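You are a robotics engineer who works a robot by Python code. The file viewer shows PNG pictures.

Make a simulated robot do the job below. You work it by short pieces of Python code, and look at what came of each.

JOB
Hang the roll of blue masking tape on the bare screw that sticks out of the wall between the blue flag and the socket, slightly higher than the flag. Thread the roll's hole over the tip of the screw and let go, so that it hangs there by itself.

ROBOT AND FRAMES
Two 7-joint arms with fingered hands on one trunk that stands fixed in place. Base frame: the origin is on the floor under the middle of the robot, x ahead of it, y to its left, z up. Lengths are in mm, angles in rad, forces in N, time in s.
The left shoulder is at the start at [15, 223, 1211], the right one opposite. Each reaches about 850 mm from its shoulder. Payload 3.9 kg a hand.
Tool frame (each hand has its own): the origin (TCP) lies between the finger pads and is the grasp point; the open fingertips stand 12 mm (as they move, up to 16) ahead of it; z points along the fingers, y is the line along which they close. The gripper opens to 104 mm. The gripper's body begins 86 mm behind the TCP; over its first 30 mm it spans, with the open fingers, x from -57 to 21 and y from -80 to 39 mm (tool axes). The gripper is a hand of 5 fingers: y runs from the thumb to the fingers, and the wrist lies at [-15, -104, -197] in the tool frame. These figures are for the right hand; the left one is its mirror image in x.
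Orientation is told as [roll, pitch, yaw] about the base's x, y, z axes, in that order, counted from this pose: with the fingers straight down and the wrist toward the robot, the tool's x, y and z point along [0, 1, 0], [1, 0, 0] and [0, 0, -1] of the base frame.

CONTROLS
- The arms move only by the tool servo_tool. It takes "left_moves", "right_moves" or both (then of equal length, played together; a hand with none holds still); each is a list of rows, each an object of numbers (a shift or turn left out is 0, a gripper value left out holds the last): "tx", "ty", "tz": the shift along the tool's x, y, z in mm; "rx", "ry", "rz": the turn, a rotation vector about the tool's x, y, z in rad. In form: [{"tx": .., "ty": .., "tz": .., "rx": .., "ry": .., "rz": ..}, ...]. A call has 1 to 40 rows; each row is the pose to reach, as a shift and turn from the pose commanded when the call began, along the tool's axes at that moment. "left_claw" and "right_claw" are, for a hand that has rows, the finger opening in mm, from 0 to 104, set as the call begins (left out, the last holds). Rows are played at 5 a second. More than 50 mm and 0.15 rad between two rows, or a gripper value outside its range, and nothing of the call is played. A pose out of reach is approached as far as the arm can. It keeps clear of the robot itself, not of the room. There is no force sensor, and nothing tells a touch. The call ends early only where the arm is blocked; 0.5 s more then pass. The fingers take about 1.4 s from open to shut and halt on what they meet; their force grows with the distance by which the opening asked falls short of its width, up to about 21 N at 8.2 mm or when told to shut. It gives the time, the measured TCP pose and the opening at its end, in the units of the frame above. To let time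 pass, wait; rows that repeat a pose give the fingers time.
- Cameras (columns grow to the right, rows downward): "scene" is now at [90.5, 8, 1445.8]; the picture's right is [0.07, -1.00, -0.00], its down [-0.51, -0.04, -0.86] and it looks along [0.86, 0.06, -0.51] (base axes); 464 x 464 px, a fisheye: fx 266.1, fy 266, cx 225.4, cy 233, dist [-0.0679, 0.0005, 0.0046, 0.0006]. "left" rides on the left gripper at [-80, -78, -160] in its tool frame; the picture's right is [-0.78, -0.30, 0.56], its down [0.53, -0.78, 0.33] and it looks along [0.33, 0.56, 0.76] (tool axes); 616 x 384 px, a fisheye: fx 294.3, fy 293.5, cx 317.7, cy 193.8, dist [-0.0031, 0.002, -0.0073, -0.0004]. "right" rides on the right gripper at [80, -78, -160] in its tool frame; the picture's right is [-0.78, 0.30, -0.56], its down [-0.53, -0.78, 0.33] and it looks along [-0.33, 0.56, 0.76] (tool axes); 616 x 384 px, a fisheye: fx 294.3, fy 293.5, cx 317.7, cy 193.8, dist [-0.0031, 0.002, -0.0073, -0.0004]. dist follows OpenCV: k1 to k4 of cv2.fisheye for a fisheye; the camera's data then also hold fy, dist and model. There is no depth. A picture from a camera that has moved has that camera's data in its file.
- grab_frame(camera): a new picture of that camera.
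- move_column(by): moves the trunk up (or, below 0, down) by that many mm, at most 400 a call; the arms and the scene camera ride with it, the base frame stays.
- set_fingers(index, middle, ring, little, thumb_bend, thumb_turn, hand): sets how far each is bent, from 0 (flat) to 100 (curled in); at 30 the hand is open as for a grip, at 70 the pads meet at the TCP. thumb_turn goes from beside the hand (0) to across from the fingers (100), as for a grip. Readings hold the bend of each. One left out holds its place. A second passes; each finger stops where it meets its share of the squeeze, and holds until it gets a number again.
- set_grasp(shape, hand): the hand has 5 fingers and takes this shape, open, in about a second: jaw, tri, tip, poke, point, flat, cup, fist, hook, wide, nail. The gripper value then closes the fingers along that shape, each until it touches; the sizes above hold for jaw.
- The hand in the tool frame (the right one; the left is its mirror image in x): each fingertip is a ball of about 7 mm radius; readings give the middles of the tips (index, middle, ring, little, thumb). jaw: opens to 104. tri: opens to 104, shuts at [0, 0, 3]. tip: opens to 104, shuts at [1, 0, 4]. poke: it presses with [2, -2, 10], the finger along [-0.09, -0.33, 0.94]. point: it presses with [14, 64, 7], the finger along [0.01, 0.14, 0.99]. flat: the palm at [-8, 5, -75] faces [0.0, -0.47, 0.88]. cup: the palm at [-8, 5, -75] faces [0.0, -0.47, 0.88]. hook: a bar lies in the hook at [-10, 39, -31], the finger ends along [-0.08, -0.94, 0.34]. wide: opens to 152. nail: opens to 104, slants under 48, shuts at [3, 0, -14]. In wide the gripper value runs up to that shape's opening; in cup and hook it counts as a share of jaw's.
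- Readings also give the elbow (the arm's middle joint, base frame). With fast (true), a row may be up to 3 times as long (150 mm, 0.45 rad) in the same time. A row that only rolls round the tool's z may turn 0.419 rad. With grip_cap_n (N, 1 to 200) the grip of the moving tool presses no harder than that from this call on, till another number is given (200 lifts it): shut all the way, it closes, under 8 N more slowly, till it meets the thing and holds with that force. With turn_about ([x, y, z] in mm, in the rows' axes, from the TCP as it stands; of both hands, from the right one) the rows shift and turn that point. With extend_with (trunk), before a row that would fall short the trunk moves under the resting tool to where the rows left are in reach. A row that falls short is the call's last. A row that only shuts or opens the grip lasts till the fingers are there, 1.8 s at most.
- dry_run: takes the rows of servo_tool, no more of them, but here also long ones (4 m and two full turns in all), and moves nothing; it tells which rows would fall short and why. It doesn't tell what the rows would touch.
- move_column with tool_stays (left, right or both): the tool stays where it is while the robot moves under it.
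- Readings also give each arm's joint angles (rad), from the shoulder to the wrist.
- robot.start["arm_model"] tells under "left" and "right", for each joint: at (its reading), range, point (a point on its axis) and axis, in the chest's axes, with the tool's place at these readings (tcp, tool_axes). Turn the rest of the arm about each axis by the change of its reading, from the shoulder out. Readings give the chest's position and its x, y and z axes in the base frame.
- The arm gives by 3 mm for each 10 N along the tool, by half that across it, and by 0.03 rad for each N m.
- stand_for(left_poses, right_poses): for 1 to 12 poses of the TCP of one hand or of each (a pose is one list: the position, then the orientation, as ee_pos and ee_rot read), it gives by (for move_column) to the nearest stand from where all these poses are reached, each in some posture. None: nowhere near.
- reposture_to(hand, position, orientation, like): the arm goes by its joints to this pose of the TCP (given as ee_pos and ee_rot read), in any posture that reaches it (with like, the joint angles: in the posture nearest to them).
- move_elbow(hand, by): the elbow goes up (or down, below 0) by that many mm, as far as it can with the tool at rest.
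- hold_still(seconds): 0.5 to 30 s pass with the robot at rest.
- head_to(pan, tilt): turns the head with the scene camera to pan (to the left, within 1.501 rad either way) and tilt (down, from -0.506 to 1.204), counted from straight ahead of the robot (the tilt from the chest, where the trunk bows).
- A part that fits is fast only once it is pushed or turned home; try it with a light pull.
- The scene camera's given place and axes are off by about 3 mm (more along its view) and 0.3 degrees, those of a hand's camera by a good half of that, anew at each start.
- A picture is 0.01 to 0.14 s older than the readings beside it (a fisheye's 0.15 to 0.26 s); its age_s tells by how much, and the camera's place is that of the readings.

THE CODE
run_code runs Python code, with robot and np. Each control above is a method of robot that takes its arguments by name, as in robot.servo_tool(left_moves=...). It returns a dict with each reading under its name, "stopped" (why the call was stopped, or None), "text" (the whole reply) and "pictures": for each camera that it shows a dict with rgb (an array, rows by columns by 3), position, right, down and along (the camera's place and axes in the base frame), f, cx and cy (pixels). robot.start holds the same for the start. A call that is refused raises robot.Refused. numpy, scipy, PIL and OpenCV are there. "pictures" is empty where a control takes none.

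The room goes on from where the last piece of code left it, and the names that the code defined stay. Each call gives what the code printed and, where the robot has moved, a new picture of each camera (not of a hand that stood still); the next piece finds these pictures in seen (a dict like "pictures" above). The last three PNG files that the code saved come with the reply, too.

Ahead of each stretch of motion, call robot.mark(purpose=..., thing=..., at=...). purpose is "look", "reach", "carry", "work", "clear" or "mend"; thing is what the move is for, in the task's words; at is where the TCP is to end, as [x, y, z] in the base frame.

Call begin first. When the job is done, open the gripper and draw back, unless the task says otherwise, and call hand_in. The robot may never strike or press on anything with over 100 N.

Request:
begin()

```text
The code runs in /workdir/runs/start0.
time_s: 0.0
left_ee_pos: [478.3, 342.8, 1326.1]
left_ee_rot: [0.0, 0.0, -0.001]
left_finger_gap: 103.8
left_shape: jaw
left_bend: [30.0, 30.0, 30.0, 30.0, 30.0, 97.0]
left_fingertips: [[-6.5, 58.3, 3.4], [10.6, 58.9, 3.4], [27.5, 59.6, 0.3], [43.5, 56.8, -18.9], [-0.3, -58.9, 2.0]]
left_joint angles: [-0.309, 2.318, 0.726, 1.47, 2.021, -1.264, 0.405]
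left_elbow: [101.5, 455.1, 1426.1]
right_ee_pos: [471.3, -82.0, 1351.6]
right_ee_rot: [-0.002, 0.001, 0.0]
right_finger_gap: 103.6
right_shape: jaw
right_bend: [30.0, 30.0, 30.0, 30.0, 30.0, 97.0]
right_fingertips: [[5.7, 58.5, 3.1], [-10.8, 58.8, 3.8], [-28.1, 58.8, 0.6], [-43.3, 56.5, -19.2], [-0.4, -59.1, 1.4]]
right_joint angles: [2.58, 0.391, -1.922, 1.421, -1.22, 1.417, -2.196]
right_elbow: [189.5, -331.9, 1463.7]
trunk travel left (down, up): [-325.0, 66.0]
chest position: [-25.0, 1.3, 1210.0]
chest axes: [[0.9998, -0.0002, -0.0181], [0.0002, 1.0, -0.0011], [0.0181, 0.0011, 0.9998]]
head pan, tilt: [0.072, 0.518]
at 0 s; pictures: scene, right, left
```

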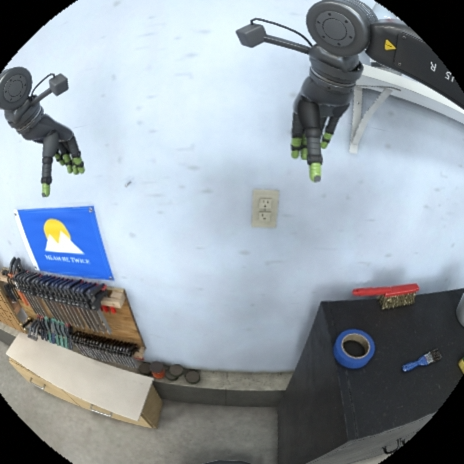

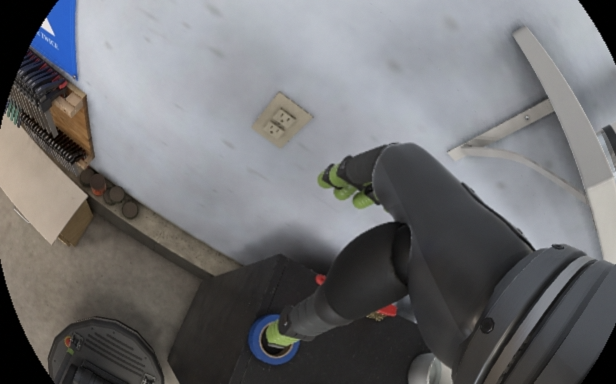

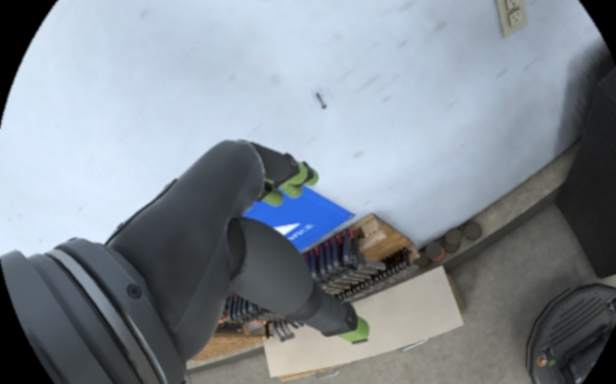

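```python
import numpy as np, cv2, json
from PIL import Image
st=robot.start
print(st.keys())
for k,v in st['pictures'].items():
    print(k,{a:(b if a!='rgb' else b.shape) for a,b in v.items()})
print(st['arm_model'])
def save(rgb,name,box=None,s=3):
    im=Image.fromarray(np.asarray(rgb).astype(np.uint8))
    if box is not None: im=im.crop(box)
    im=im.resize((int(im.width*s),int(im.height*s)),Image.BICUBIC)
    im.save(name)
save(st['pictures']['scene']['rgb'],'a.png',None,2.5)
save(st['pictures']['left']['rgb'],'b.png',None,2)
save(st['pictures']['right']['rgb'],'c.png',None,2)
```

```text
dict_keys(['stopped', 'text', 'time_s', 'left_ee_pos', 'left_ee_rot', 'left_finger_gap', 'left_shape', 'left_bend', 'left_fingertips', 'left_joint angles', 'left_elbow', 'right_ee_pos', 'right_ee_rot', 'right_finger_gap', 'right_shape', 'right_bend', 'right_fingertips', 'right_joint angles', 'right_elbow', 'trunk travel left (down, up)', 'chest position', 'chest axes', 'head pan, tilt', 'pictures', 'arm_model'])
scene {'position': array([  90.5,    8. , 1445.8]), 'right': array([ 7.110e-02, -9.975e-01, -2.000e-04]), 'down': array([-0.5093, -0.0361, -0.8598]), 'along': array([ 0.8576,  0.0612, -0.5106]), 'f': 266.1, 'cx': 225.4, 'cy': 233.0, 'fy': 266.0, 'dist': array([-0.0679,  0.0005,  0.0046,  0.0006]), 'model': 'fisheye', 'age_s': 0.254, 'rgb': (464, 464, 3)}
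right {'position': array([ 3.9350e+02, -1.2000e+00,  1.5117e+03]), 'right': array([ 0.2952, -0.7762,  0.5571]), 'down': array([-0.7771, -0.5344, -0.3326]), 'along': array([ 0.5559, -0.3347, -0.7609]), 'f': 294.3, 'cx': 317.7, 'cy': 193.8, 'fy': 293.5, 'dist': array([-0.0031,  0.002 , -0.0073, -0.0004]), 'model': 'fisheye', 'age_s': 0.2, 'rgb': (384, 616, 3)}
left {'position': array([ 399.6,  263.2, 1486.8]), 'right': array([-0.2962, -0.7768, -0.5557]), 'down': array([-0.7774,  0.5341, -0.3322]), 'along': array([ 0.5549,  0.3336, -0.7621]), 'f': 294.3, 'cx': 317.7, 'cy': 193.8, 'fy': 293.5, 'dist': array([-0.0031,  0.002 , -0.0073, -0.0004]), 'model': 'fisheye', 'age_s': 0.25, 'rgb': (384, 616, 3)}
{'left': {'at': [-0.30805, 2.3171, 0.72658, 1.46957, 2.02144, -1.26432, 0.40457], 'range': [[-1.15192, 2.96706], [-0.40143, 2.56563], [-2.56563, 2.56563], [0.03491, 2.51327], [-2.86234, 2.86234], [-2.00713, 2.00713], [-3.00197, 3.00197]], 'point': [[39.2, 152.2, 0.8], [39.2, 221.7, 0.8], [59.4, 293.8, 64.5], [123.7, 453.0, 217.9], [210.8, 432.2, 259.5], [391.1, 355.2, 321.7], [425.0, 355.2, 278.4]], 'axis': [[0.0, -1.0, -0.0011], [0.9531, 0.0003, -0.3026], [-0.2054, -0.7335, -0.6479], [0.4671, 0.5083, -0.7235], [-0.8764, 0.3748, -0.3024], [-0.3092, -0.9193, -0.2435], [-0.6165, -0.0012, 0.7873]], 'slides': [False, False, False, False, False, False, False], 'tcp': [499.2, 340.4, 126.4], 'tool_axes': [[-0.0008, 1.0, 0.0009], [0.9998, 0.0008, 0.0186], [0.0186, 0.0009, -0.9998]]}, 'right': {'at': [2.58012, 0.39095, -1.92213, 1.42122, -1.21946, 1.41686, -2.19493], 'range': [[-1.15192, 2.96706], [-0.40143, 2.56563], [-2.56563, 2.56563], [0.03491, 2.51327], [-2.86234, 2.86234], [-2.00713, 2.00713], [-3.00197, 3.00197]], 'point': [[39.2, -154.8, 0.4], [39.2, -224.4, 0.4], [87.5, -261.9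, 77.3], [209.9, -332.1, 259.1], [271.4, -264.7, 297.1], [384.4, -99.9, 345.6], [418.3, -99.9, 302.3]], 'axis': [[0.0, -1.0, -0.0011], [0.8468, 0.0006, -0.5319], [0.4918, -0.3819, 0.7825], [-0.7253, 0.3175, 0.6108], [0.5496, 0.8014, 0.236], [-0.6389, 0.5852, -0.4993], [0.6162, 0.0008, -0.7876]], 'slides': [False, False, False, False, False, False, False], 'tcp': [492.5, -84.7, 150.3], 'tool_axes': [[0.0004, 1.0, 0.0013], [0.9998, -0.0004, 0.0182], [0.0182, 0.0012, -0.9998]]}}
at 0 s; pictures: a.png, b.png, c.png
```

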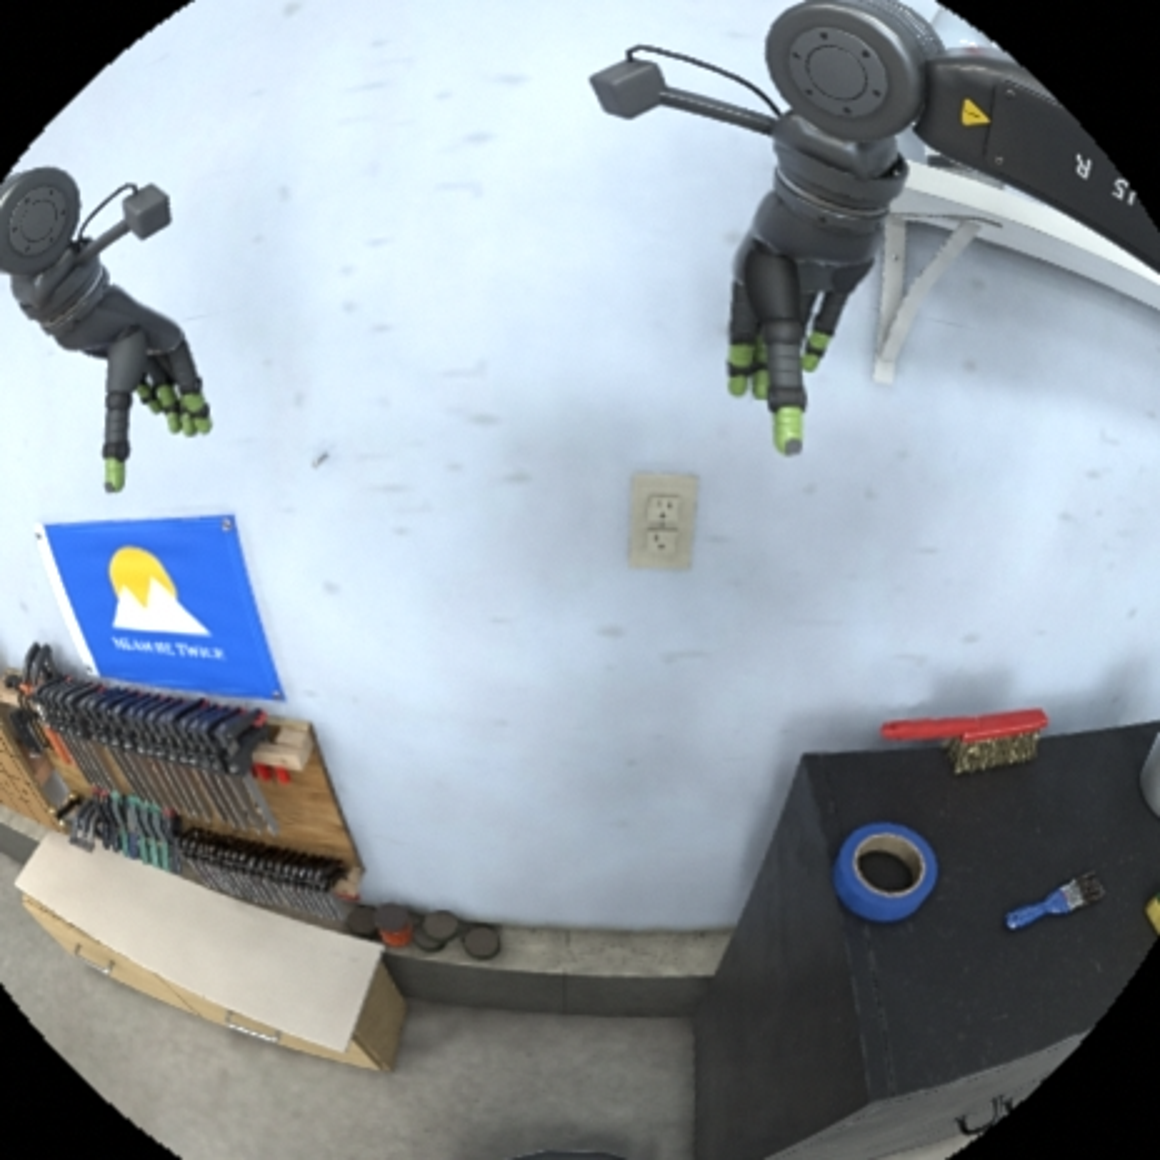

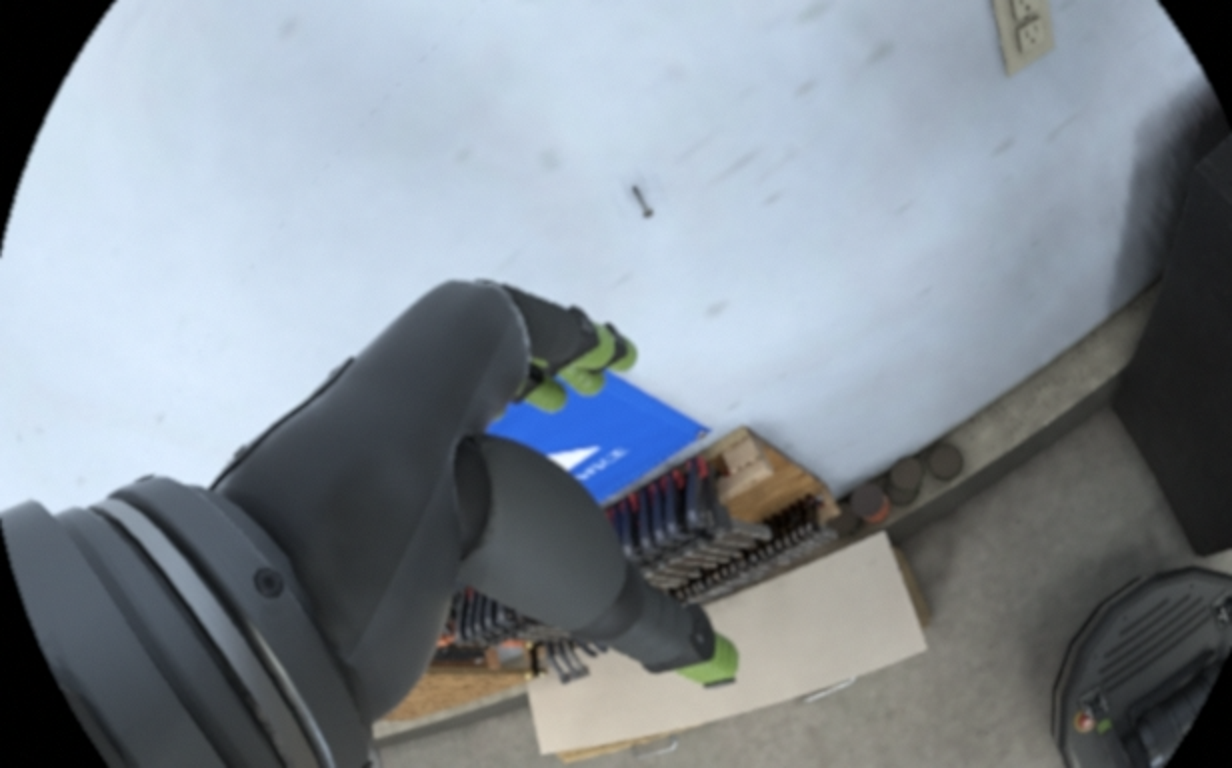

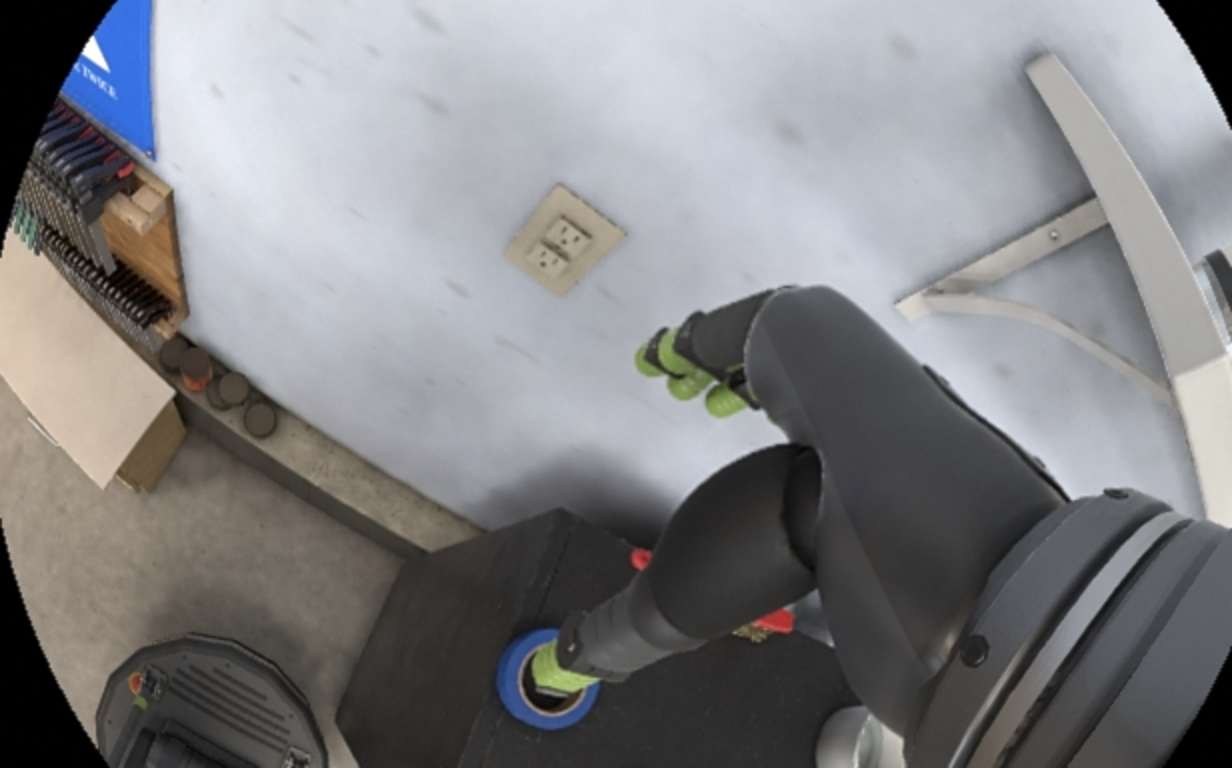

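```python
P0=st['pictures']
def crop(rgb,name,box,s=10,grid=True):
    im=np.asarray(rgb).astype(np.uint8)
    x0,y0,x1,y1=box
    c=cv2.resize(im[y0:y1,x0:x1],None,fx=s,fy=s,interpolation=cv2.INTER_CUBIC).copy()
    if grid:
        step=10 if (x1-x0)<=140 else 20
        for x in range((x0//step+1)*step,x1,step):
            X=int((x-x0+0.5)*s); cv2.line(c,(X,0),(X,10),(255,0,0),1); cv2.putText(c,str(x),(X-12,24),cv2.FONT_HERSHEY_SIMPLEX,0.4,(255,0,0),1)
        for y in range((y0//step+1)*step,y1,step):
            Y=int((y-y0+0.5)*s); cv2.line(c,(0,Y),(10,Y),(255,0,0),1); cv2.putText(c,str(y),(12,Y+4),cv2.FONT_HERSHEY_SIMPLEX,0.4,(255,0,0),1)
    if name: Image.fromarray(c).save(name)
    return c
def ray(p,u,v):
    K=np.array([[p['f'],0,p['cx']],[0,p['fy'],p['cy']],[0,0,1]])
    x=(u-p['cx'])/p['f']; y=(v-p['cy'])/p['fy']
    rd=np.hypot(x,y); k=p['dist']; th=rd
    for i in range(20):
        f=th*(1+k[0]*th**2+k[1]*th**4+k[2]*th**6+k[3]*th**8)-rd
        df=1+3*k[0]*th**2+5*k[1]*th**4+7*k[2]*th**6+9*k[3]*th**8
        th-=f/df
    s=np.sin(th)/max(rd,1e-9)
    d=x*s*np.array(p['right'])+y*s*np.array(p['down'])+np.cos(th)*np.array(p['along'])
    return np.array(p['position'],float),d/np.linalg.norm(d)
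def proj(p,X):
    X=np.atleast_2d(X)-np.array(p['position'])
    x=X@np.array(p['right']);y=X@np.array(p['down']);z=X@np.array(p['along'])
    r=np.hypot(x,y);th=np.arctan2(r,z);k=p['dist']
    rd=th*(1+k[0]*th**2+k[1]*th**4+k[2]*th**6+k[3]*th**8)
    return np.stack([p['cx']+p['f']*rd*x/np.maximum(r,1e-9),p['cy']+p['fy']*rd*y/np.maximum(r,1e-9)],-1)
def tri(*obs):
    A=np.zeros((3,3));b=np.zeros(3);R=[]
    for p,u,v in obs:
        o,d=ray(p,u,v);M=np.eye(3)-np.outer(d,d);A+=M;b+=M@o;R.append((o,d,M))
    X=np.linalg.solve(A,b)
    return X.round(1),[round(float(np.linalg.norm(M@(X-o))),1) for o,d,M in R]
a=crop(P0['scene']['rgb'],None,(108,163,148,203),15)
b=crop(P0['left']['rgb'],None,(300,80,340,120),15)
Image.fromarray(np.hstack([a,b])).save('a.png')
a=crop(P0['scene']['rgb'],None,(320,315,390,385),10)
b=crop(P0['right']['rgb'],None,(240,305,310,375),10)
Image.fromarray(np.hstack([a,b])).save('b.png')
a=crop(P0['scene']['rgb'],None,(230,170,300,240),7)
b=crop(P0['right']['rgb'],None,(247,85,317,155),7)
c=crop(P0['left']['rgb'],None,(475,0,545,70),7)
Image.fromarray(np.hstack([a,b,c])).save('c.png')
```

```text
at 0 s; pictures: a.png, b.png, c.png
```

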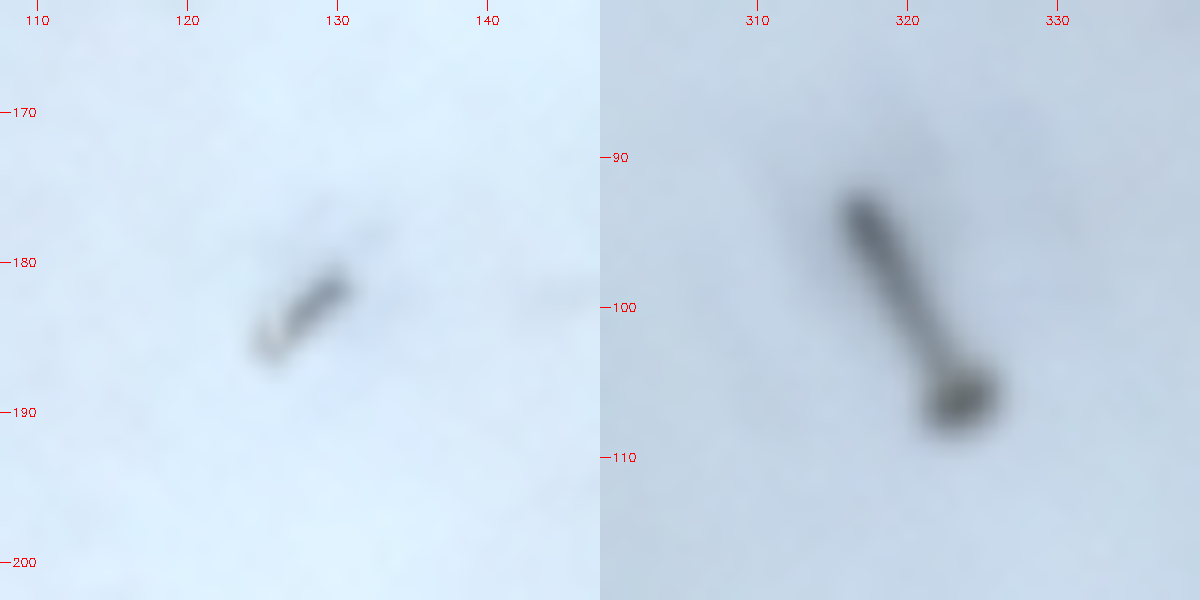

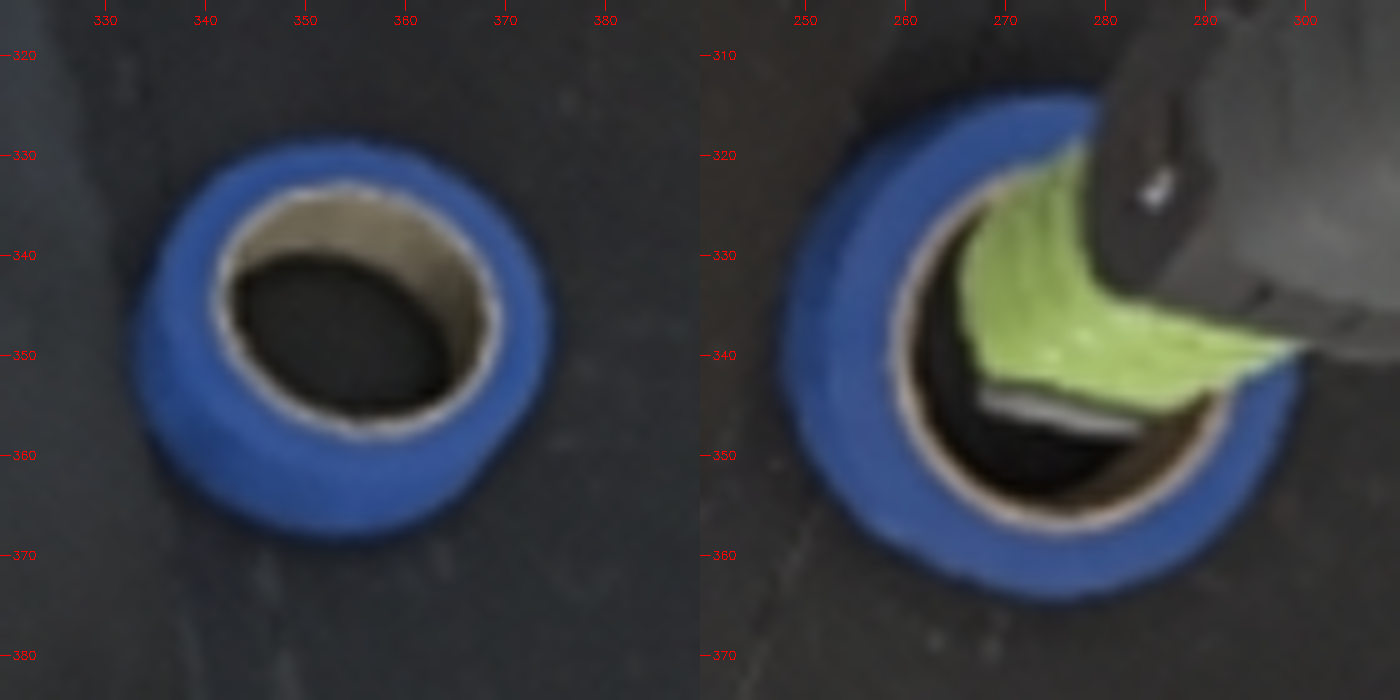

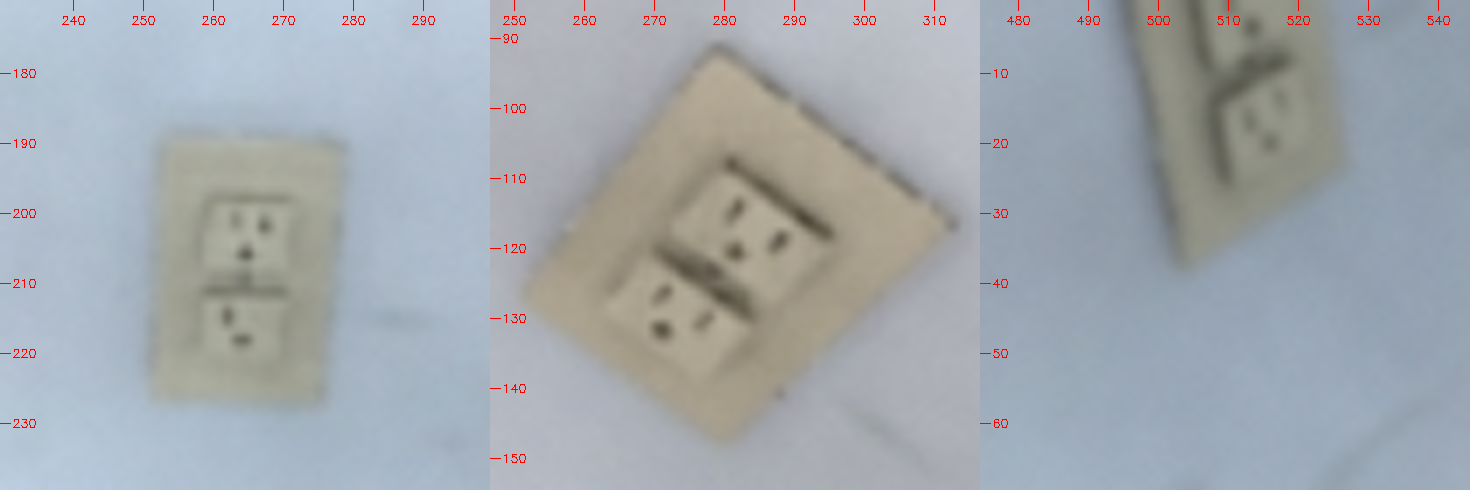

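```python
S,L,Rr=P0['scene'],P0['left'],P0['right']
print('screw base',tri((S,130,181.5),(L,316.7,93.3)))
print('screw head',tri((S,125.5,185.3),(L,323.6,106.2)))
print('socket gnd low',tri((S,264,218.2),(Rr,271,131.7),(L,516,20)))
print('socket gnd up',tri((S,264.6,205.8),(Rr,281.7,120.4),(L,513.4,3.3)))
print('socket BL',tri((S,250.8,227),(Rr,251.3,126.5),(L,503,38.5)))
print('socket BR',tri((S,276,228),(Rr,280,148.5),(L,527.5,23.5)))
print('socket TL',tri((S,252.3,188.3),(Rr,279,91)))
print('socket TR',tri((S,279,189.5),(Rr,313.3,116.7)))
print('tape top',tri((S,355.2,345.3),(Rr,276.2,339)))
print('cab corner',tri((S,803/2.5,755/2.5),(Rr,560/2,507/2)))
print('flag BR',tri((S,285/2.5,699/2.5),(Rr,155/2,160/2),(L,709/2,430/2)))
print('bracket bottom',tri((S,883/2.5,381/2.5),(Rr,903/2,312/2)))
```

```text
screw base (array([ 754.1,  326.9, 1211.9]), [2.0, 2.0])
screw head (array([ 719.7,  326.5, 1212.9]), [1.4, 1.4])
socket gnd low (array([ 740.6,  -50.7, 1111.5]), [1.6, 1.9, 1.0])
socket gnd up (array([ 741.4,  -51. , 1149.7]), [1.7, 1.5, 1.5])
socket BL (array([ 750.4,  -16.8, 1077.8]), [1.8, 2.2, 1.4])
socket BR (array([ 746.6,  -87.3, 1079.2]), [2.3, 3.0, 1.4])
socket TL (array([ 749. ,  -15.6, 1194.1]), [0.6, 0.6])
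socket TR (array([ 749. ,  -86.3, 1193.9]), [1.4, 1.4])
tape top (array([ 443.7, -293.9,  919. ]), [1.4, 1.4])
cab corner (array([ 639.8, -241.5,  887.3]), [2.2, 2.2])
flag BR (array([749.1, 471.9, 835.4]), [1.7, 1.8, 1.1])
bracket bottom (array([ 753.7, -287.5, 1316.2]), [0.7, 0.7])
at 0 s; pictures: none, as the robot has not moved
```

```python
from scipy.optimize import least_squares
def pix(box,s,pts):
    return [(box[0]+x/s-0.5,box[1]+y/s-0.5) for x,y in pts]
bs=(320,315);br=(240-70,305)
# core ring centre line (light) scene
core_s=pix(bs,10,[(220,285),(240,228),(290,196),(350,187),(410,200),(460,240),(490,290),(493,340),(470,390),(420,425),(370,432),(310,420),(260,385),(228,335)])
core_r=pix(br,10,[(902,340),(912,280),(945,222),(990,187),(915,420),(950,475),(1000,512),(1060,525),(1120,513),(1175,480),(1212,430)])
out_s=pix(bs,10,[(200,195),(260,152),(330,140),(400,148),(470,185),(525,245),(551,320),(540,385)])
out_r=pix(br,10,[(1060,92),(1297,380),(1270,470),(1210,545),(1130,592),(1050,601),(970,585)])
bot_s=pix(bs,10,[(133,350),(145,420),(195,485),(260,527),(335,542),(400,530)])
bot_r=pix(br,10,[(783,350),(790,280),(820,205),(880,145),(795,440),(830,500)])
botin_s=pix(bs,10,[(245,275),(300,254),(360,264),(410,300),(445,350)])
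def cres(p,pts,c,r):
    t=np.linspace(0,2*np.pi,1500)
    X=np.stack([c[0]+r*np.cos(t),c[1]+r*np.sin(t),np.full_like(t,c[2])],-1)
    uv=proj(p,X);cc=proj(p,c)[0]
    out=[]
    for q in pts:
        d=np.linalg.norm(uv-q,axis=1);i=d.argmin()
        tg=uv[(i+1)%1499]-uv[i-1 if i>0 else -2];tg/=np.linalg.norm(tg);n=np.array([tg[1],-tg[0]])
        out.append((np.array(q)-uv[i])@n)
    return out
def f(x):
    c=x[:3];cb=c-np.array([0,0,x[5]])
    return np.array(cres(S,core_s,c,x[3])+cres(Rr,core_r,c,x[3])+cres(S,out_s,c,x[4])+cres(Rr,out_r,c,x[4])+cres(S,bot_s,cb,x[4])+cres(Rr,bot_r,cb,x[4])+cres(S,botin_s,cb,x[3]-1.3))
r=least_squares(f,[444,-294,919,38,55,40]);print(r.x.round(1),r.fun.round(1))
def onz(p,u,v,z):
    o,d=ray(p,u,v);return (o+d*(z-o[2])/d[2]).round(1)
zt=r.x[2]-r.x[5]
for nm,(u,v) in dict(c1=(803,755),c2=(872,1100),edge=(1150,722),brushL=(883,731),brushR=(1047,715),pb1=(1008,920),pb2=(1100,885)).items():
    print(nm,onz(S,u/2.5,v/2.5,zt))
```

```text
[ 443.1 -293.8  921.    40.3   57.3   26.7] [ 0.6  0.   0.  -0.2 -0.5 -0.3 -0.5 -0.4 -0.4 -0.3 -0.   0.1  0.5  0.7
 -0.3 -0.6 -0.9 -0.8 -0.1 -0.   0.   0.3  0.6  0.6  0.7  0.7  0.1 -0.1
 -0.4 -0.4 -0.4 -0.6 -0.4 -0.4  0.6  0.4  0.3 -0.   0.1 -0.3  1.2  0.8
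  0.7  0.2 -0.1 -0.1 -0.1 -0.1 -0.3  0.2 -0.8 -0.7  0.9  0.2  0.1  0.4
 -0.1]
c1 [ 633.4 -240.7  894.3]
c2 [ 189.6 -243.4  894.3]
edge [ 635.8 -922.5  894.3]
brushL [ 671.8 -363.5  894.3]
brushR [ 681.9 -672.2  894.3]
pb1 [ 356.2 -441.7  894.3]
pb2 [ 365.8 -605.3  894.3]
at 0 s; pictures: none, as the robot has not moved
```

```python
from scipy.spatial.transform import Rotation as Rot, Slerp
R0=np.array([[0,1,0],[1,0,0],[0,0,-1]],float).T
def Rm(rpy): return Rot.from_euler('xyz',rpy).as_matrix()@R0
def rpy(R): return Rot.from_matrix(R@R0.T).as_euler('xyz')
cmd=[np.array(st['left_ee_pos'],float),Rm(st['left_ee_rot'])]
def rows_for(poses,base=None):
    p0,Rb=base if base is not None else cmd
    out=[]
    for p,R in poses:
        t=Rb.T@(np.array(p)-p0); w=Rot.from_matrix(Rb.T@R).as_rotvec()
        out.append(dict(tx=float(t[0]),ty=float(t[1]),tz=float(t[2]),rx=float(w[0]),ry=float(w[1]),rz=float(w[2])))
    return out
for yaw in (-0.5,-0.8,-1.0):
    print(yaw,robot.stand_for(left_poses=[[443,-294,907,0,0,yaw],[443,-294,1010,0,0,yaw],[738,327,1180,0,-1.5708,0],[640,327,1180,0,-1.5708,0]])['text'])
yaw=-0.8
poses=[([470,200,1120],Rm([0,0,-0.3])),([455,0,1030],Rm([0,0,-0.6])),([443,-294,1010],Rm([0,0,yaw])),([443,-294,907],Rm([0,0,yaw])),([443,-294,980],Rm([0,0,yaw])),([480,0,1030],Rm([0,-0.6,-0.5])),([640,327,1170],Rm([0,-1.5708,0])),([738,327,1170],Rm([0,-1.5708,0]))]
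d=robot.dry_run(left_moves=rows_for(poses));print(d)
crop(S['rgb'],'a.png',(0,60,110,210),7)
crop(S['rgb'],'b.png',(270,60,380,200),7)
```

```text
-0.5 by: None
-0.8 by: -100.0
-1.0 by: -100.0
{'stopped': None, 'text': 'left hand would fall short: row 2, 3, 4, 5, 6, 7, 8 (row 2: joint 1, 2 at its end (1 is at the shoulder); short by 44.0 mm and 0.052 rad; another posture of the arm reaches the last pose; with extend_with the robot looks for a place from which the rows are in reach)\nleft fingertips at the last pose, as now bent (base frame): [[740.0, 321.0, 1230.0], [741.0, 338.0, 1231.0], [737.0, 355.0, 1232.0], [718.0, 369.0, 1229.0], [739.0, 327.0, 1113.0]]', 'left hand would fall short': 'row 2, 3, 4, 5, 6, 7, 8 (row 2: joint 1, 2 at its end (1 is at the shoulder); short by 44.0 mm and 0.052 rad; another posture of the arm reaches the last pose; with extend_with the robot looks for a place from which the rows are in reach)', 'left fingertips at the last pose, as now bent (base frame)': [[740.0, 321.0, 1230.0], [741.0, 338.0, 1231.0], [737.0, 355.0, 1232.0], [718.0, 369.0, 1229.0], [739.0, 327.0, 1113.0]], 'pictures': {}}
at 0 s; pictures: scene, a.png, b.png
```

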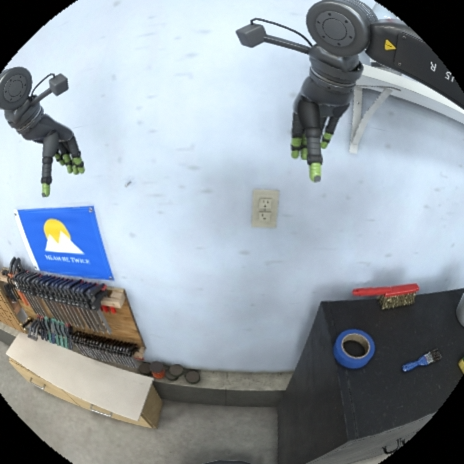

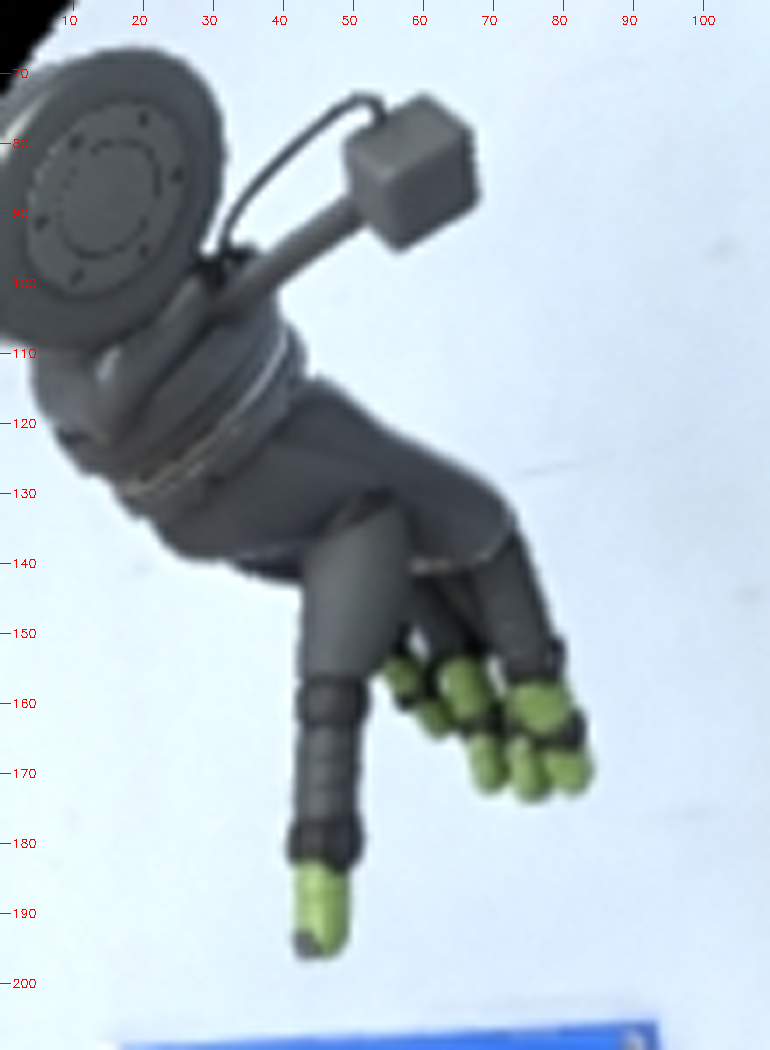

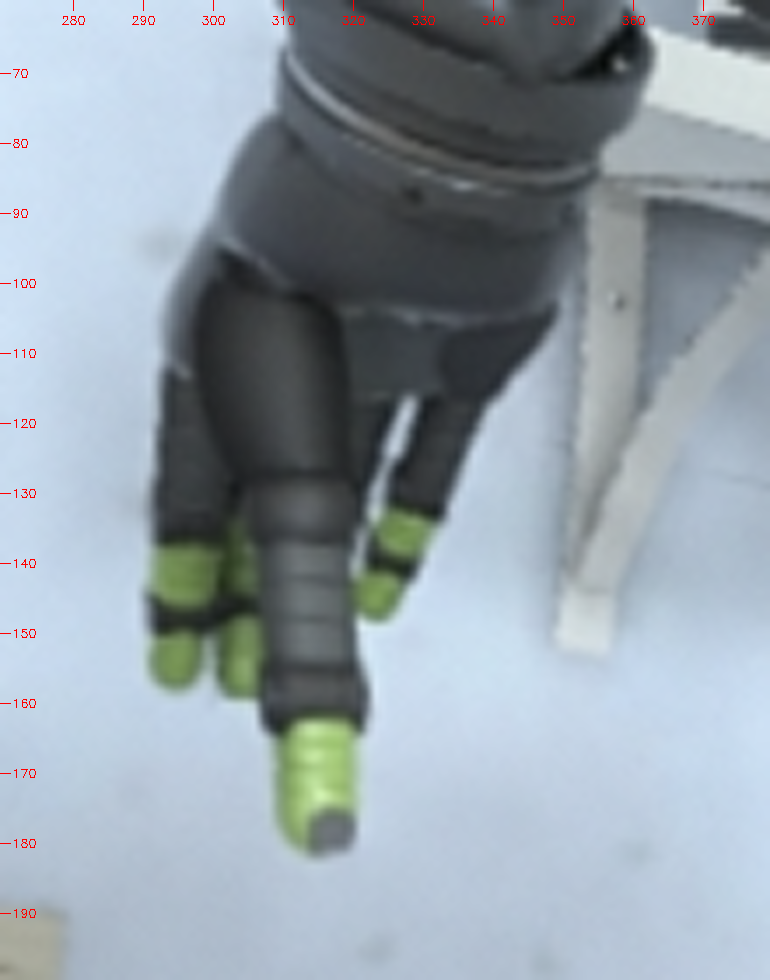

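```python
AM=st['arm_model']
Cp=np.array(st['chest position']);Cax=np.array(st['chest axes']).T
def fk(q,side='left',chest=None,allpts=False):
    m=AM[side];Rc=np.eye(3);tc=np.zeros(3);pts=[];axs=[]
    for i in range(7):
        a=np.array(m['axis'][i]);a=a/np.linalg.norm(a);p=np.array(m['point'][i])
        pts.append(Rc@p+tc);axs.append(Rc@a)
        Ri=Rot.from_rotvec(a*(q[i]-m['at'][i])).as_matrix()
        tc=tc+Rc@(p-Ri@p);Rc=Rc@Ri
    P=Rc@np.array(m['tcp'])+tc;R=Rc@np.array(m['tool_axes']).T
    cp,ca=chest if chest is not None else (Cp,Cax)
    if allpts: return ca@P+cp,ca@R,np.array(pts)@ca.T+cp,np.array(axs)@ca.T
    return ca@P+cp,ca@R
q0=np.array(st['left_joint angles'])
print(fk(q0,allpts=True))
rng=np.array(AM['left']['range'])
def ik(p,R,qi,chest=None,w=0.5,side='left',qref=None):
    qref=qi if qref is None else qref
    def f(q):
        P,Rq=fk(q,side,chest)
        return np.r_[P-p,200*Rot.from_matrix(Rq@R.T).as_rotvec(),w*(q-qref)]
    r=least_squares(f,np.clip(qi,rng[:,0]+.03,rng[:,1]-.03),bounds=(rng[:,0]+.02,rng[:,1]-.02))
    return r.x,np.linalg.norm(r.fun[:6])
np.set_printoptions(suppress=True,precision=2,linewidth=160)
rs=np.random.RandomState(0)
for dz in (0,-100):
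  for yaw in (-0.8,-1.2):
    print('dz',dz,'yaw',yaw)
    ch=(Cp+[0,0,dz],Cax)
    for k in range(8):
        q,e=ik(np.array([443,-294,907]),Rm([0,0,yaw]),rs.uniform(rng[:,0],rng[:,1]),ch,w=0.1)
        if e<3: print(q,round(e,1),fk(q,'left',ch,True)[2][3].round())
```

```text
(array([ 476.64606062,  341.61237323, 1326.38908295]), array([[-7.46426965e-04,  9.99936672e-01, -6.34226335e-04],
       [ 1.00000054e+00,  7.83927783e-04,  9.99290616e-04],
       [ 1.01786779e-03, -6.34400745e-04, -9.99937131e-01]]), array([[  14.23708   ,  153.49304   , 1209.9229    ],
       [  14.25090739,  222.99304001, 1209.84645135],
       [  35.69513434,  295.09894929, 1273.12996762],
       [ 102.98626755,  454.31166311, 1425.22385731],
       [ 190.87654314,  433.47288583, 1465.09744949],
       [ 372.3269227 ,  356.3944709 , 1523.72676084],
       [ 405.38657107,  356.39830246, 1479.78425448]]), array([[-2.19909867e-04, -1.00000060e+00,  2.19999867e-07],
       [ 9.47144035e-01, -2.23426167e-04, -3.20696215e-01],
       [-2.18056813e-01, -7.33565332e-01, -6.43669496e-01],
       [ 4.52961528e-01,  5.08165460e-01, -7.32494254e-01],
       [-8.81993733e-01,  3.75181606e-01, -2.85043707e-01],
       [-3.14162735e-01, -9.19098267e-01, -2.37829815e-01],
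       [-6.01246340e-01, -1.26968098e-03,  7.99018084e-01]]))
dz 0 yaw -0.8
[ 1.31 -0.38 -1.57  0.97 -2.24  0.98 -2.45] 0.1 [ 299.   82. 1128.]
[ 1.31 -0.38 -1.57  0.97 -2.24  0.98 -2.45] 0.1 [ 299.   82. 1128.]
[ 1.3  -0.38 -1.56  0.97  0.89 -0.98  0.69] 0.1 [ 299.   82. 1127.]
[ 1.31 -0.38 -1.57  0.97 -2.24  0.98 -2.45] 0.1 [ 299.   82. 1128.]
dz 0 yaw -1.2
[ 1.19 -0.38 -1.32  0.87  1.04 -0.97 -0.01] 0.0 [ 290.   83. 1100.]
[ 1.19 -0.38 -1.32  0.87  1.04 -0.97 -0.01] 0.0 [ 290.   83. 1100.]
dz -100 yaw -0.8
[ 1.42 -0.38 -1.37  1.04  0.93 -1.18  0.63] 0.0 [ 308.   83. 1065.]
[ 1.42 -0.38 -1.37  1.04  0.93 -1.18  0.63] 0.0 [ 308.   83. 1065.]
[ 1.72 -0.38 -1.77  1.04 -1.77  0.91 -2.37] 0.0 [ 309.   83. 1146.]
dz -100 yaw -1.2
[ 1.8  -0.38 -1.93  0.95  1.95 -0.7   0.07] 0.0 [ 306.   84. 1165.]
[ 1.35 -0.38 -1.21  0.95  1.1  -1.14  0.04] 0.0 [ 305.   84. 1047.]
[ 1.35 -0.38 -1.21  0.95  1.1  -1.14  0.04] 0.0 [ 305.   84. 1047.]
at 0 s; pictures: none, as the robot has not moved
```

```python
def ik_margin(p,R,qi,chest):
    mid=rng.mean(1)
    def f(q):
        P,Rq=fk(q,'left',chest)
        m=np.minimum(q-rng[:,0],rng[:,1]-q)
        return np.r_[P-p,200*Rot.from_matrix(Rq@R.T).as_rotvec(),0.05/(m+0.02)]
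    r=least_squares(f,np.clip(qi,rng[:,0]+.03,rng[:,1]-.03),bounds=(rng[:,0]+.001,rng[:,1]-.001))
    return r.x,np.linalg.norm(r.fun[:6])
for dz in (0,-100,-200):
  ch=(Cp+[0,0,dz],Cax)
  for yaw in (-0.6,-0.8,-1.0,-1.2,-1.4,-1.57):
    for z in (907,1000):
        q,e=ik_margin(np.array([443,-294,z]),Rm([0,0,yaw]),np.array([1.3,-0.3,-1.56,0.97,0.89,-0.98,0.69]),ch)
        pts=fk(q,'left',ch,True)[2]
        print(dz,yaw,z,q,round(e,1),pts[3].round(),pts[5].round())
for dz in (0,-100):
  ch=(Cp+[0,0,dz],Cax)
  for roll in (0,0.5,-0.5):
    q,e=ik_margin(np.array([738,327,1180]),Rot.from_euler('x',roll).as_matrix()@Rm([0,-1.5708,0]),np.array([1.0,0.3,-1,1.2,0.89,0.5,0.0]),ch)
    pts=fk(q,'left',ch,True)[2]
    print('hang',dz,roll,q,round(e,1),pts[3].round(),pts[5].round())
```

```text
0 -0.6 907 [ 1.29 -0.4  -1.57  1.    0.77 -1.08  0.95] 3.6 [ 296.   77. 1124.] [ 365. -218. 1103.]
0 -0.6 1000 [ 1.55 -0.4  -1.57  1.05  1.02 -1.15  0.96] 1.4 [ 308.   77. 1199.] [ 365. -221. 1197.]
0 -0.8 907 [ 1.31 -0.38 -1.57  0.97  0.9  -0.98  0.69] 0.2 [ 299.   83. 1128.] [ 381. -208. 1104.]
0 -0.8 1000 [ 1.55 -0.37 -1.57  1.04  1.13 -1.05  0.72] 0.1 [ 313.   87. 1200.] [ 381. -208. 1197.]
0 -1.0 907 [ 1.32 -0.36 -1.57  0.94  1.07 -0.89  0.4 ] 0.1 [ 303.   88. 1131.] [ 399. -198. 1104.]
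0 -1.0 1000 [ 1.55 -0.34 -1.57  1.01  1.28 -0.97  0.44] 0.0 [ 316.   93. 1200.] [ 399. -198. 1197.]
0 -1.2 907 [ 1.33 -0.36 -1.57  0.87  1.29 -0.84  0.06] 0.1 [ 304.   87. 1134.] [ 419. -191. 1104.]
0 -1.2 1000 [ 1.56 -0.34 -1.57  0.95  1.47 -0.92  0.11] 0.0 [ 316.   94. 1200.] [ 419. -191. 1197.]
0 -1.4 907 [ 1.34 -0.39 -1.57  0.75  1.54 -0.85 -0.32] 0.7 [ 301.   79. 1139.] [ 440. -188. 1104.]
0 -1.4 1000 [ 1.56 -0.37 -1.57  0.84  1.69 -0.93 -0.25] 0.1 [ 313.   87. 1201.] [ 440. -188. 1197.]
0 -1.57 907 [ 1.35 -0.4  -1.57  0.69  1.71 -0.88 -0.61] 6.2 [ 300.   77. 1140.] [ 453. -182. 1103.]
0 -1.57 1000 [ 1.56 -0.4  -1.57  0.73  1.86 -0.98 -0.54] 1.9 [ 308.   77. 1201.] [ 456. -187. 1197.]
-100 -0.6 907 [ 1.57 -0.4  -1.57  1.05  1.04 -1.16  0.96] 1.3 [ 308.   77. 1105.] [ 365. -221. 1104.]
-100 -0.6 1000 [ 1.83 -0.4  -1.57  1.01  1.31 -1.17  0.91] 2.7 [ 300.   77. 1180.] [ 365. -219. 1196.]
-100 -0.8 907 [ 1.57 -0.37 -1.57  1.04  1.15 -1.05  0.72] 0.1 [ 313.   87. 1105.] [ 381. -208. 1104.]
-100 -0.8 1000 [ 1.82 -0.38 -1.57  1.    1.42 -1.08  0.66] 0.2 [ 304.   84. 1179.] [ 381. -208. 1197.]
-100 -1.0 907 [ 1.57 -0.34 -1.57  1.01  1.3  -0.97  0.44] 0.0 [ 316.   93. 1105.] [ 399. -198. 1104.]
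-100 -1.0 1000 [ 1.81 -0.36 -1.57  0.96  1.56 -1.02  0.38] 0.1 [ 307.   90. 1176.] [ 399. -198. 1197.]
-100 -1.2 907 [ 1.57 -0.34 -1.57  0.95  1.49 -0.92  0.11] 0.0 [ 316.   94. 1106.] [ 419. -191. 1104.]
-100 -1.2 1000 [ 1.8  -0.36 -1.57  0.89  1.73 -0.99  0.07] 0.1 [ 308.   90. 1173.] [ 419. -191. 1197.]
-100 -1.4 907 [ 1.57 -0.37 -1.57  0.84  1.7  -0.93 -0.24] 0.1 [ 313.   87. 1106.] [ 440. -188. 1104.]
-100 -1.4 1000 [ 1.79 -0.38 -1.57  0.78  1.92 -1.02 -0.27] 0.3 [ 305.   82. 1169.] [ 440. -188. 1197.]
-100 -1.57 907 [ 1.57 -0.4  -1.57  0.73  1.87 -0.98 -0.54] 1.8 [ 308.   77. 1106.] [ 457. -187. 1104.]
-100 -1.57 1000 [ 1.78 -0.4  -1.57  0.7   2.05 -1.07 -0.52] 4.6 [ 303.   77. 1166.] [ 454. -184. 1196.]
-200 -0.6 907 [ 1.85 -0.4  -1.57  1.01  1.33 -1.17  0.91] 3.0 [ 298.   77. 1086.] [ 365. -218. 1103.]
-200 -0.6 1000 [ 2.07 -0.4  -1.57  0.9   1.59 -1.18  0.79] 9.5 [ 274.   77. 1147.] [ 362. -210. 1193.]
-200 -0.8 907 [ 1.84 -0.38 -1.57  0.99  1.44 -1.09  0.66] 0.2 [ 302.   84. 1084.] [ 381. -208. 1104.]
-200 -0.8 1000 [ 2.06 -0.4  -1.57  0.85  1.71 -1.13  0.53] 3.9 [ 276.   77. 1143.] [ 379. -203. 1195.]
-200 -1.0 907 [ 1.83 -0.36 -1.57  0.95  1.58 -1.02  0.38] 0.1 [ 306.   89. 1081.] [ 399. -198. 1104.]
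-200 -1.0 1000 [ 2.04 -0.4  -1.57  0.78  1.85 -1.1   0.24] 1.9 [ 279.   77. 1138.] [ 398. -196. 1196.]
-200 -1.2 907 [ 1.82 -0.36 -1.57  0.88  1.75 -1.    0.06] 0.1 [ 306.   89. 1078.] [ 419. -191. 1104.]
-200 -1.2 1000 [ 2.02 -0.4  -1.57  0.72  1.99 -1.1  -0.04] 3.5 [ 281.   77. 1133.] [ 417. -187. 1195.]
-200 -1.4 907 [ 1.81 -0.39 -1.57  0.77  1.93 -1.03 -0.27] 0.4 [ 303.   81. 1074.] [ 440. -188. 1104.]
-200 -1.4 1000 [ 2.   -0.4  -1.57  0.67  2.13 -1.12 -0.32] 8.6 [ 284.   77. 1128.] [ 434. -178. 1193.]
-200 -1.57 907 [ 1.8  -0.4  -1.57  0.7   2.06 -1.07 -0.52] 5.1 [ 302.   77. 1070.] [ 454. -183. 1102.]
-200 -1.57 1000 [ 1.98 -0.4  -1.57  0.63  2.23 -1.15 -0.54] 15.3 [ 286.   77. 1123.] [ 446. -172. 1190.]
hang 0 0 [ 0.88  0.54 -0.56  1.11  1.09  0.5  -0.39] 0.0 [ 243.  383. 1037.] [ 541.  342. 1076.]
hang 0 0.5 [ 0.93  0.62 -0.57  1.06  0.32  0.45 -0.  ] 0.0 [ 241.  405. 1057.] [ 541.  390. 1096.]
hang 0 -0.5 [ 0.87  0.45 -0.53  1.18  1.65  0.65 -0.6 ] 0.0 [ 250.  356. 1025.] [ 541.  290. 1081.]
hang -100 0 [ 0.98  0.5  -0.39  1.21  1.26  0.24 -0.65] 0.0 [263. 375. 959.] [ 541.  342. 1076.]
hang -100 0.5 [ 1.11  0.68 -0.63  1.14  0.29  0.27  0.13] 0.0 [ 254.  420. 1003.] [ 541.  390. 1096.]
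hang -100 -0.5 [ 0.99  0.44 -0.46  1.27  1.98  0.55 -0.99] 0.0 [272. 356. 957.] [ 541.  290. 1081.]
at 0 s; pictures: none, as the robot has not moved
```

```python
for yaw in (-0.95,-1.05,-1.15):
    print(yaw,robot.stand_for(left_poses=[[443,-294,907,0,0,yaw]])['text'],robot.stand_for(left_poses=[[443,-294,1000,0,0,yaw]])['text'])
print(robot.stand_for(left_poses=[[738,327,1180,0,-1.5708,0]])['text'])
print(robot.dry_run(left_moves=rows_for([([443,-294,907],Rm([0,0,-1.05]))]))['text'])
print(robot.dry_run(left_moves=rows_for([([443,-294,1000],Rm([0,0,-1.05]))]))['text'])
def preview(qa,qb,n=10):
    for s in np.linspace(0,1,n+1):
        q=qa+(qb-qa)*s
        P,R,pts,_=fk(q,'left',None,True)
        print(round(s,1),'tcp',P.round(),'elbow',pts[3].round(),'wrist',pts[5].round(),'z',R[:,2].round(2))
for p,yaw in (([443,-294,1010],-1.05),([440,-100,1030],-0.9),([440,100,1080],-0.6)):
    q,e=ik_margin(np.array(p),Rm([0,0,yaw]),np.array([1.55,-0.34,-1.57,1.01,1.28,-0.97,0.44]),None)
    print(p,q,e);preview(q0,q)
```

```text
-0.95 by: -200.0 by: -100.0
-1.05 by: -200.0 by: -100.0
-1.15 by: -200.0 by: -100.0
by: -200.0
left hand would fall short: row 1 (row 1: joint 1, 2 at its end (1 is at the shoulder); short by 395.0 mm and 0.541 rad; another posture of the arm reaches the last pose; with extend_with the robot looks for a place from which the rows are in reach)
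left fingertips at the last pose, as now bent (base frame): [[467.0, -348.0, 906.0], [482.0, -341.0, 905.0], [497.0, -333.0, 909.0], [509.0, -323.0, 928.0], [414.0, -244.0, 907.0]]
left hand would fall short: row 1 (row 1: joint 1, 2 at its end (1 is at the shoulder); short by 376.0 mm and 0.541 rad; another posture of the arm reaches the last pose; with extend_with the robot looks for a place from which the rows are in reach)
left fingertips at the last pose, as now bent (base frame): [[467.0, -348.0, 999.0], [482.0, -341.0, 998.0], [497.0, -333.0, 1002.0], [509.0, -323.0, 1021.0], [414.0, -244.0, 1000.0]]
[443, -294, 1010] [ 1.58 -0.34 -1.57  1.    1.35 -0.96  0.36] 0.027969526053953288
0.0 tcp [ 477.  342. 1326.] elbow [ 103.  454. 1425.] wrist [ 372.  356. 1524.] z [-0.  0. -1.]
0.1 tcp [ 455.  477. 1298.] elbow [  54.  509. 1366.] wrist [ 333.  501. 1484.] z [ 0.09 -0.18 -0.98]
0.2 tcp [ 437.  559. 1215.] elbow [  30.  542. 1286.] wrist [ 307.  602. 1392.] z [ 0.14 -0.36 -0.92]
0.3 tcp [ 446.  570. 1106.] elbow [  38.  550. 1199.] wrist [ 316.  642. 1274.] z [ 0.15 -0.54 -0.83]
0.4 tcp [ 483.  508. 1005.] elbow [  76.  533. 1122.] wrist [ 365.  616. 1161.] z [ 0.09 -0.68 -0.73]
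0.5 tcp [534. 386. 941.] elbow [ 138.  492. 1068.] wrist [ 438.  528. 1085.] z [-0.04 -0.76 -0.64]
0.6 tcp [573. 227. 922.] elbow [ 209.  430. 1046.] wrist [ 509.  393. 1059.] z [-0.2  -0.76 -0.62]
0.7 tcp [580.  61. 939.] elbow [ 274.  353. 1057.] wrist [ 551.  232. 1080.] z [-0.34 -0.66 -0.67]
0.8 tcp [552. -90. 970.] elbow [ 319.  267. 1096.] wrist [ 545.   68. 1128.] z [-0.38 -0.47 -0.8 ]
0.9 tcp [ 500. -209.  997.] elbow [ 334.  179. 1151.] wrist [ 492.  -79. 1178.] z [-0.27 -0.23 -0.93]
1.0 tcp [ 443. -294. 1010.] elbow [ 316.   94. 1208.] wrist [ 404. -196. 1207.] z [ 0. -0. -1.]
[440, -100, 1030] [ 1.58  0.26 -1.5   1.73  1.2  -1.1   0.65] 4.1799623367923026e-05
0.0 tcp [ 477.  342. 1326.] elbow [ 103.  454. 1425.] wrist [ 372.  356. 1524.] z [-0.  0. -1.]
0.1 tcp [ 451.  448. 1299.] elbow [  56.  499. 1383.] wrist [ 337.  461. 1491.] z [ 0.04 -0.1  -0.99]
0.2 tcp [ 429.  513. 1239.] elbow [  28.  530. 1324.] wrist [ 312.  536. 1429.] z [ 0.07 -0.22 -0.97]
0.3 tcp [ 426.  528. 1162.] elbow [  23.  548. 1257.] wrist [ 311.  572. 1349.] z [ 0.06 -0.35 -0.94]
0.4 tcp [ 444.  493. 1088.] elbow [  44.  550. 1193.] wrist [ 336.  565. 1270.] z [ 0.02 -0.46 -0.89]
0.5 tcp [ 476.  415. 1034.] elbow [  86.  536. 1141.] wrist [ 380.  515. 1210.] z [-0.05 -0.54 -0.84]
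0.6 tcp [ 505.  308. 1009.] elbow [ 143.  507. 1109.] wrist [ 427.  429. 1180.] z [-0.13 -0.55 -0.82]
0.7 tcp [ 519.  187. 1008.] elbow [ 206.  466. 1101.] wrist [ 460.  319. 1179.] z [-0.2  -0.49 -0.85]
0.8 tcp [ 509.   70. 1020.] elbow [ 265.  414. 1118.] wrist [ 464.  200. 1197.] z [-0.22 -0.37 -0.9 ]
0.9 tcp [ 479.  -29. 1031.] elbow [ 310.  354. 1155.] wrist [ 438.   86. 1218.] z [-0.16 -0.2  -0.97]
1.0 tcp [ 440. -100. 1030.] elbow [ 336.  289. 1207.] wrist [ 387.   -9. 1227.] z [-0. -0. -1.]
[440, 100, 1080] [ 1.67  0.82 -1.44  2.06  1.31 -1.2   0.7 ] 0.00013249068711729348
0.0 tcp [ 477.  342. 1326.] elbow [ 103.  454. 1425.] wrist [ 372.  356. 1524.] z [-0.  0. -1.]
0.1 tcp [ 446.  427. 1309.] elbow [  56.  488. 1398.] wrist [ 335.  432. 1503.] z [ 0.03 -0.04 -1.  ]
0.2 tcp [ 419.  483. 1270.] elbow [  23.  516. 1358.] wrist [ 307.  491. 1463.] z [ 0.04 -0.11 -0.99]
0.3 tcp [ 405.  505. 1217.] elbow [   8.  536. 1310.] wrist [ 294.  526. 1410.] z [ 0.04 -0.2  -0.98]
0.4 tcp [ 408.  493. 1162.] elbow [  12.  547. 1260.] wrist [ 299.  532. 1354.] z [ 0.02 -0.29 -0.96]
0.5 tcp [ 423.  451. 1117.] elbow [  34.  551. 1216.] wrist [ 320.  511. 1306.] z [-0.01 -0.35 -0.94]
0.6 tcp [ 443.  386. 1088.] elbow [  71.  545. 1184.] wrist [ 348.  465. 1275.] z [-0.05 -0.38 -0.92]
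0.7 tcp [ 458.  308. 1076.] elbow [ 117.  532. 1168.] wrist [ 373.  399. 1261.] z [-0.09 -0.35 -0.93]
0.8 tcp [ 463.  227. 1075.] elbow [ 168.  511. 1171.] wrist [ 386.  322. 1263.] z [-0.11 -0.28 -0.95]
0.9 tcp [ 456.  155. 1079.] elbow [ 214.  483. 1193.] wrist [ 382.  243. 1271.] z [-0.08 -0.16 -0.98]
1.0 tcp [ 440.  100. 1080.] elbow [ 251.  450. 1232.] wrist [ 362.  171. 1277.] z [-0. -0. -1.]
at 0 s; pictures: scene
```

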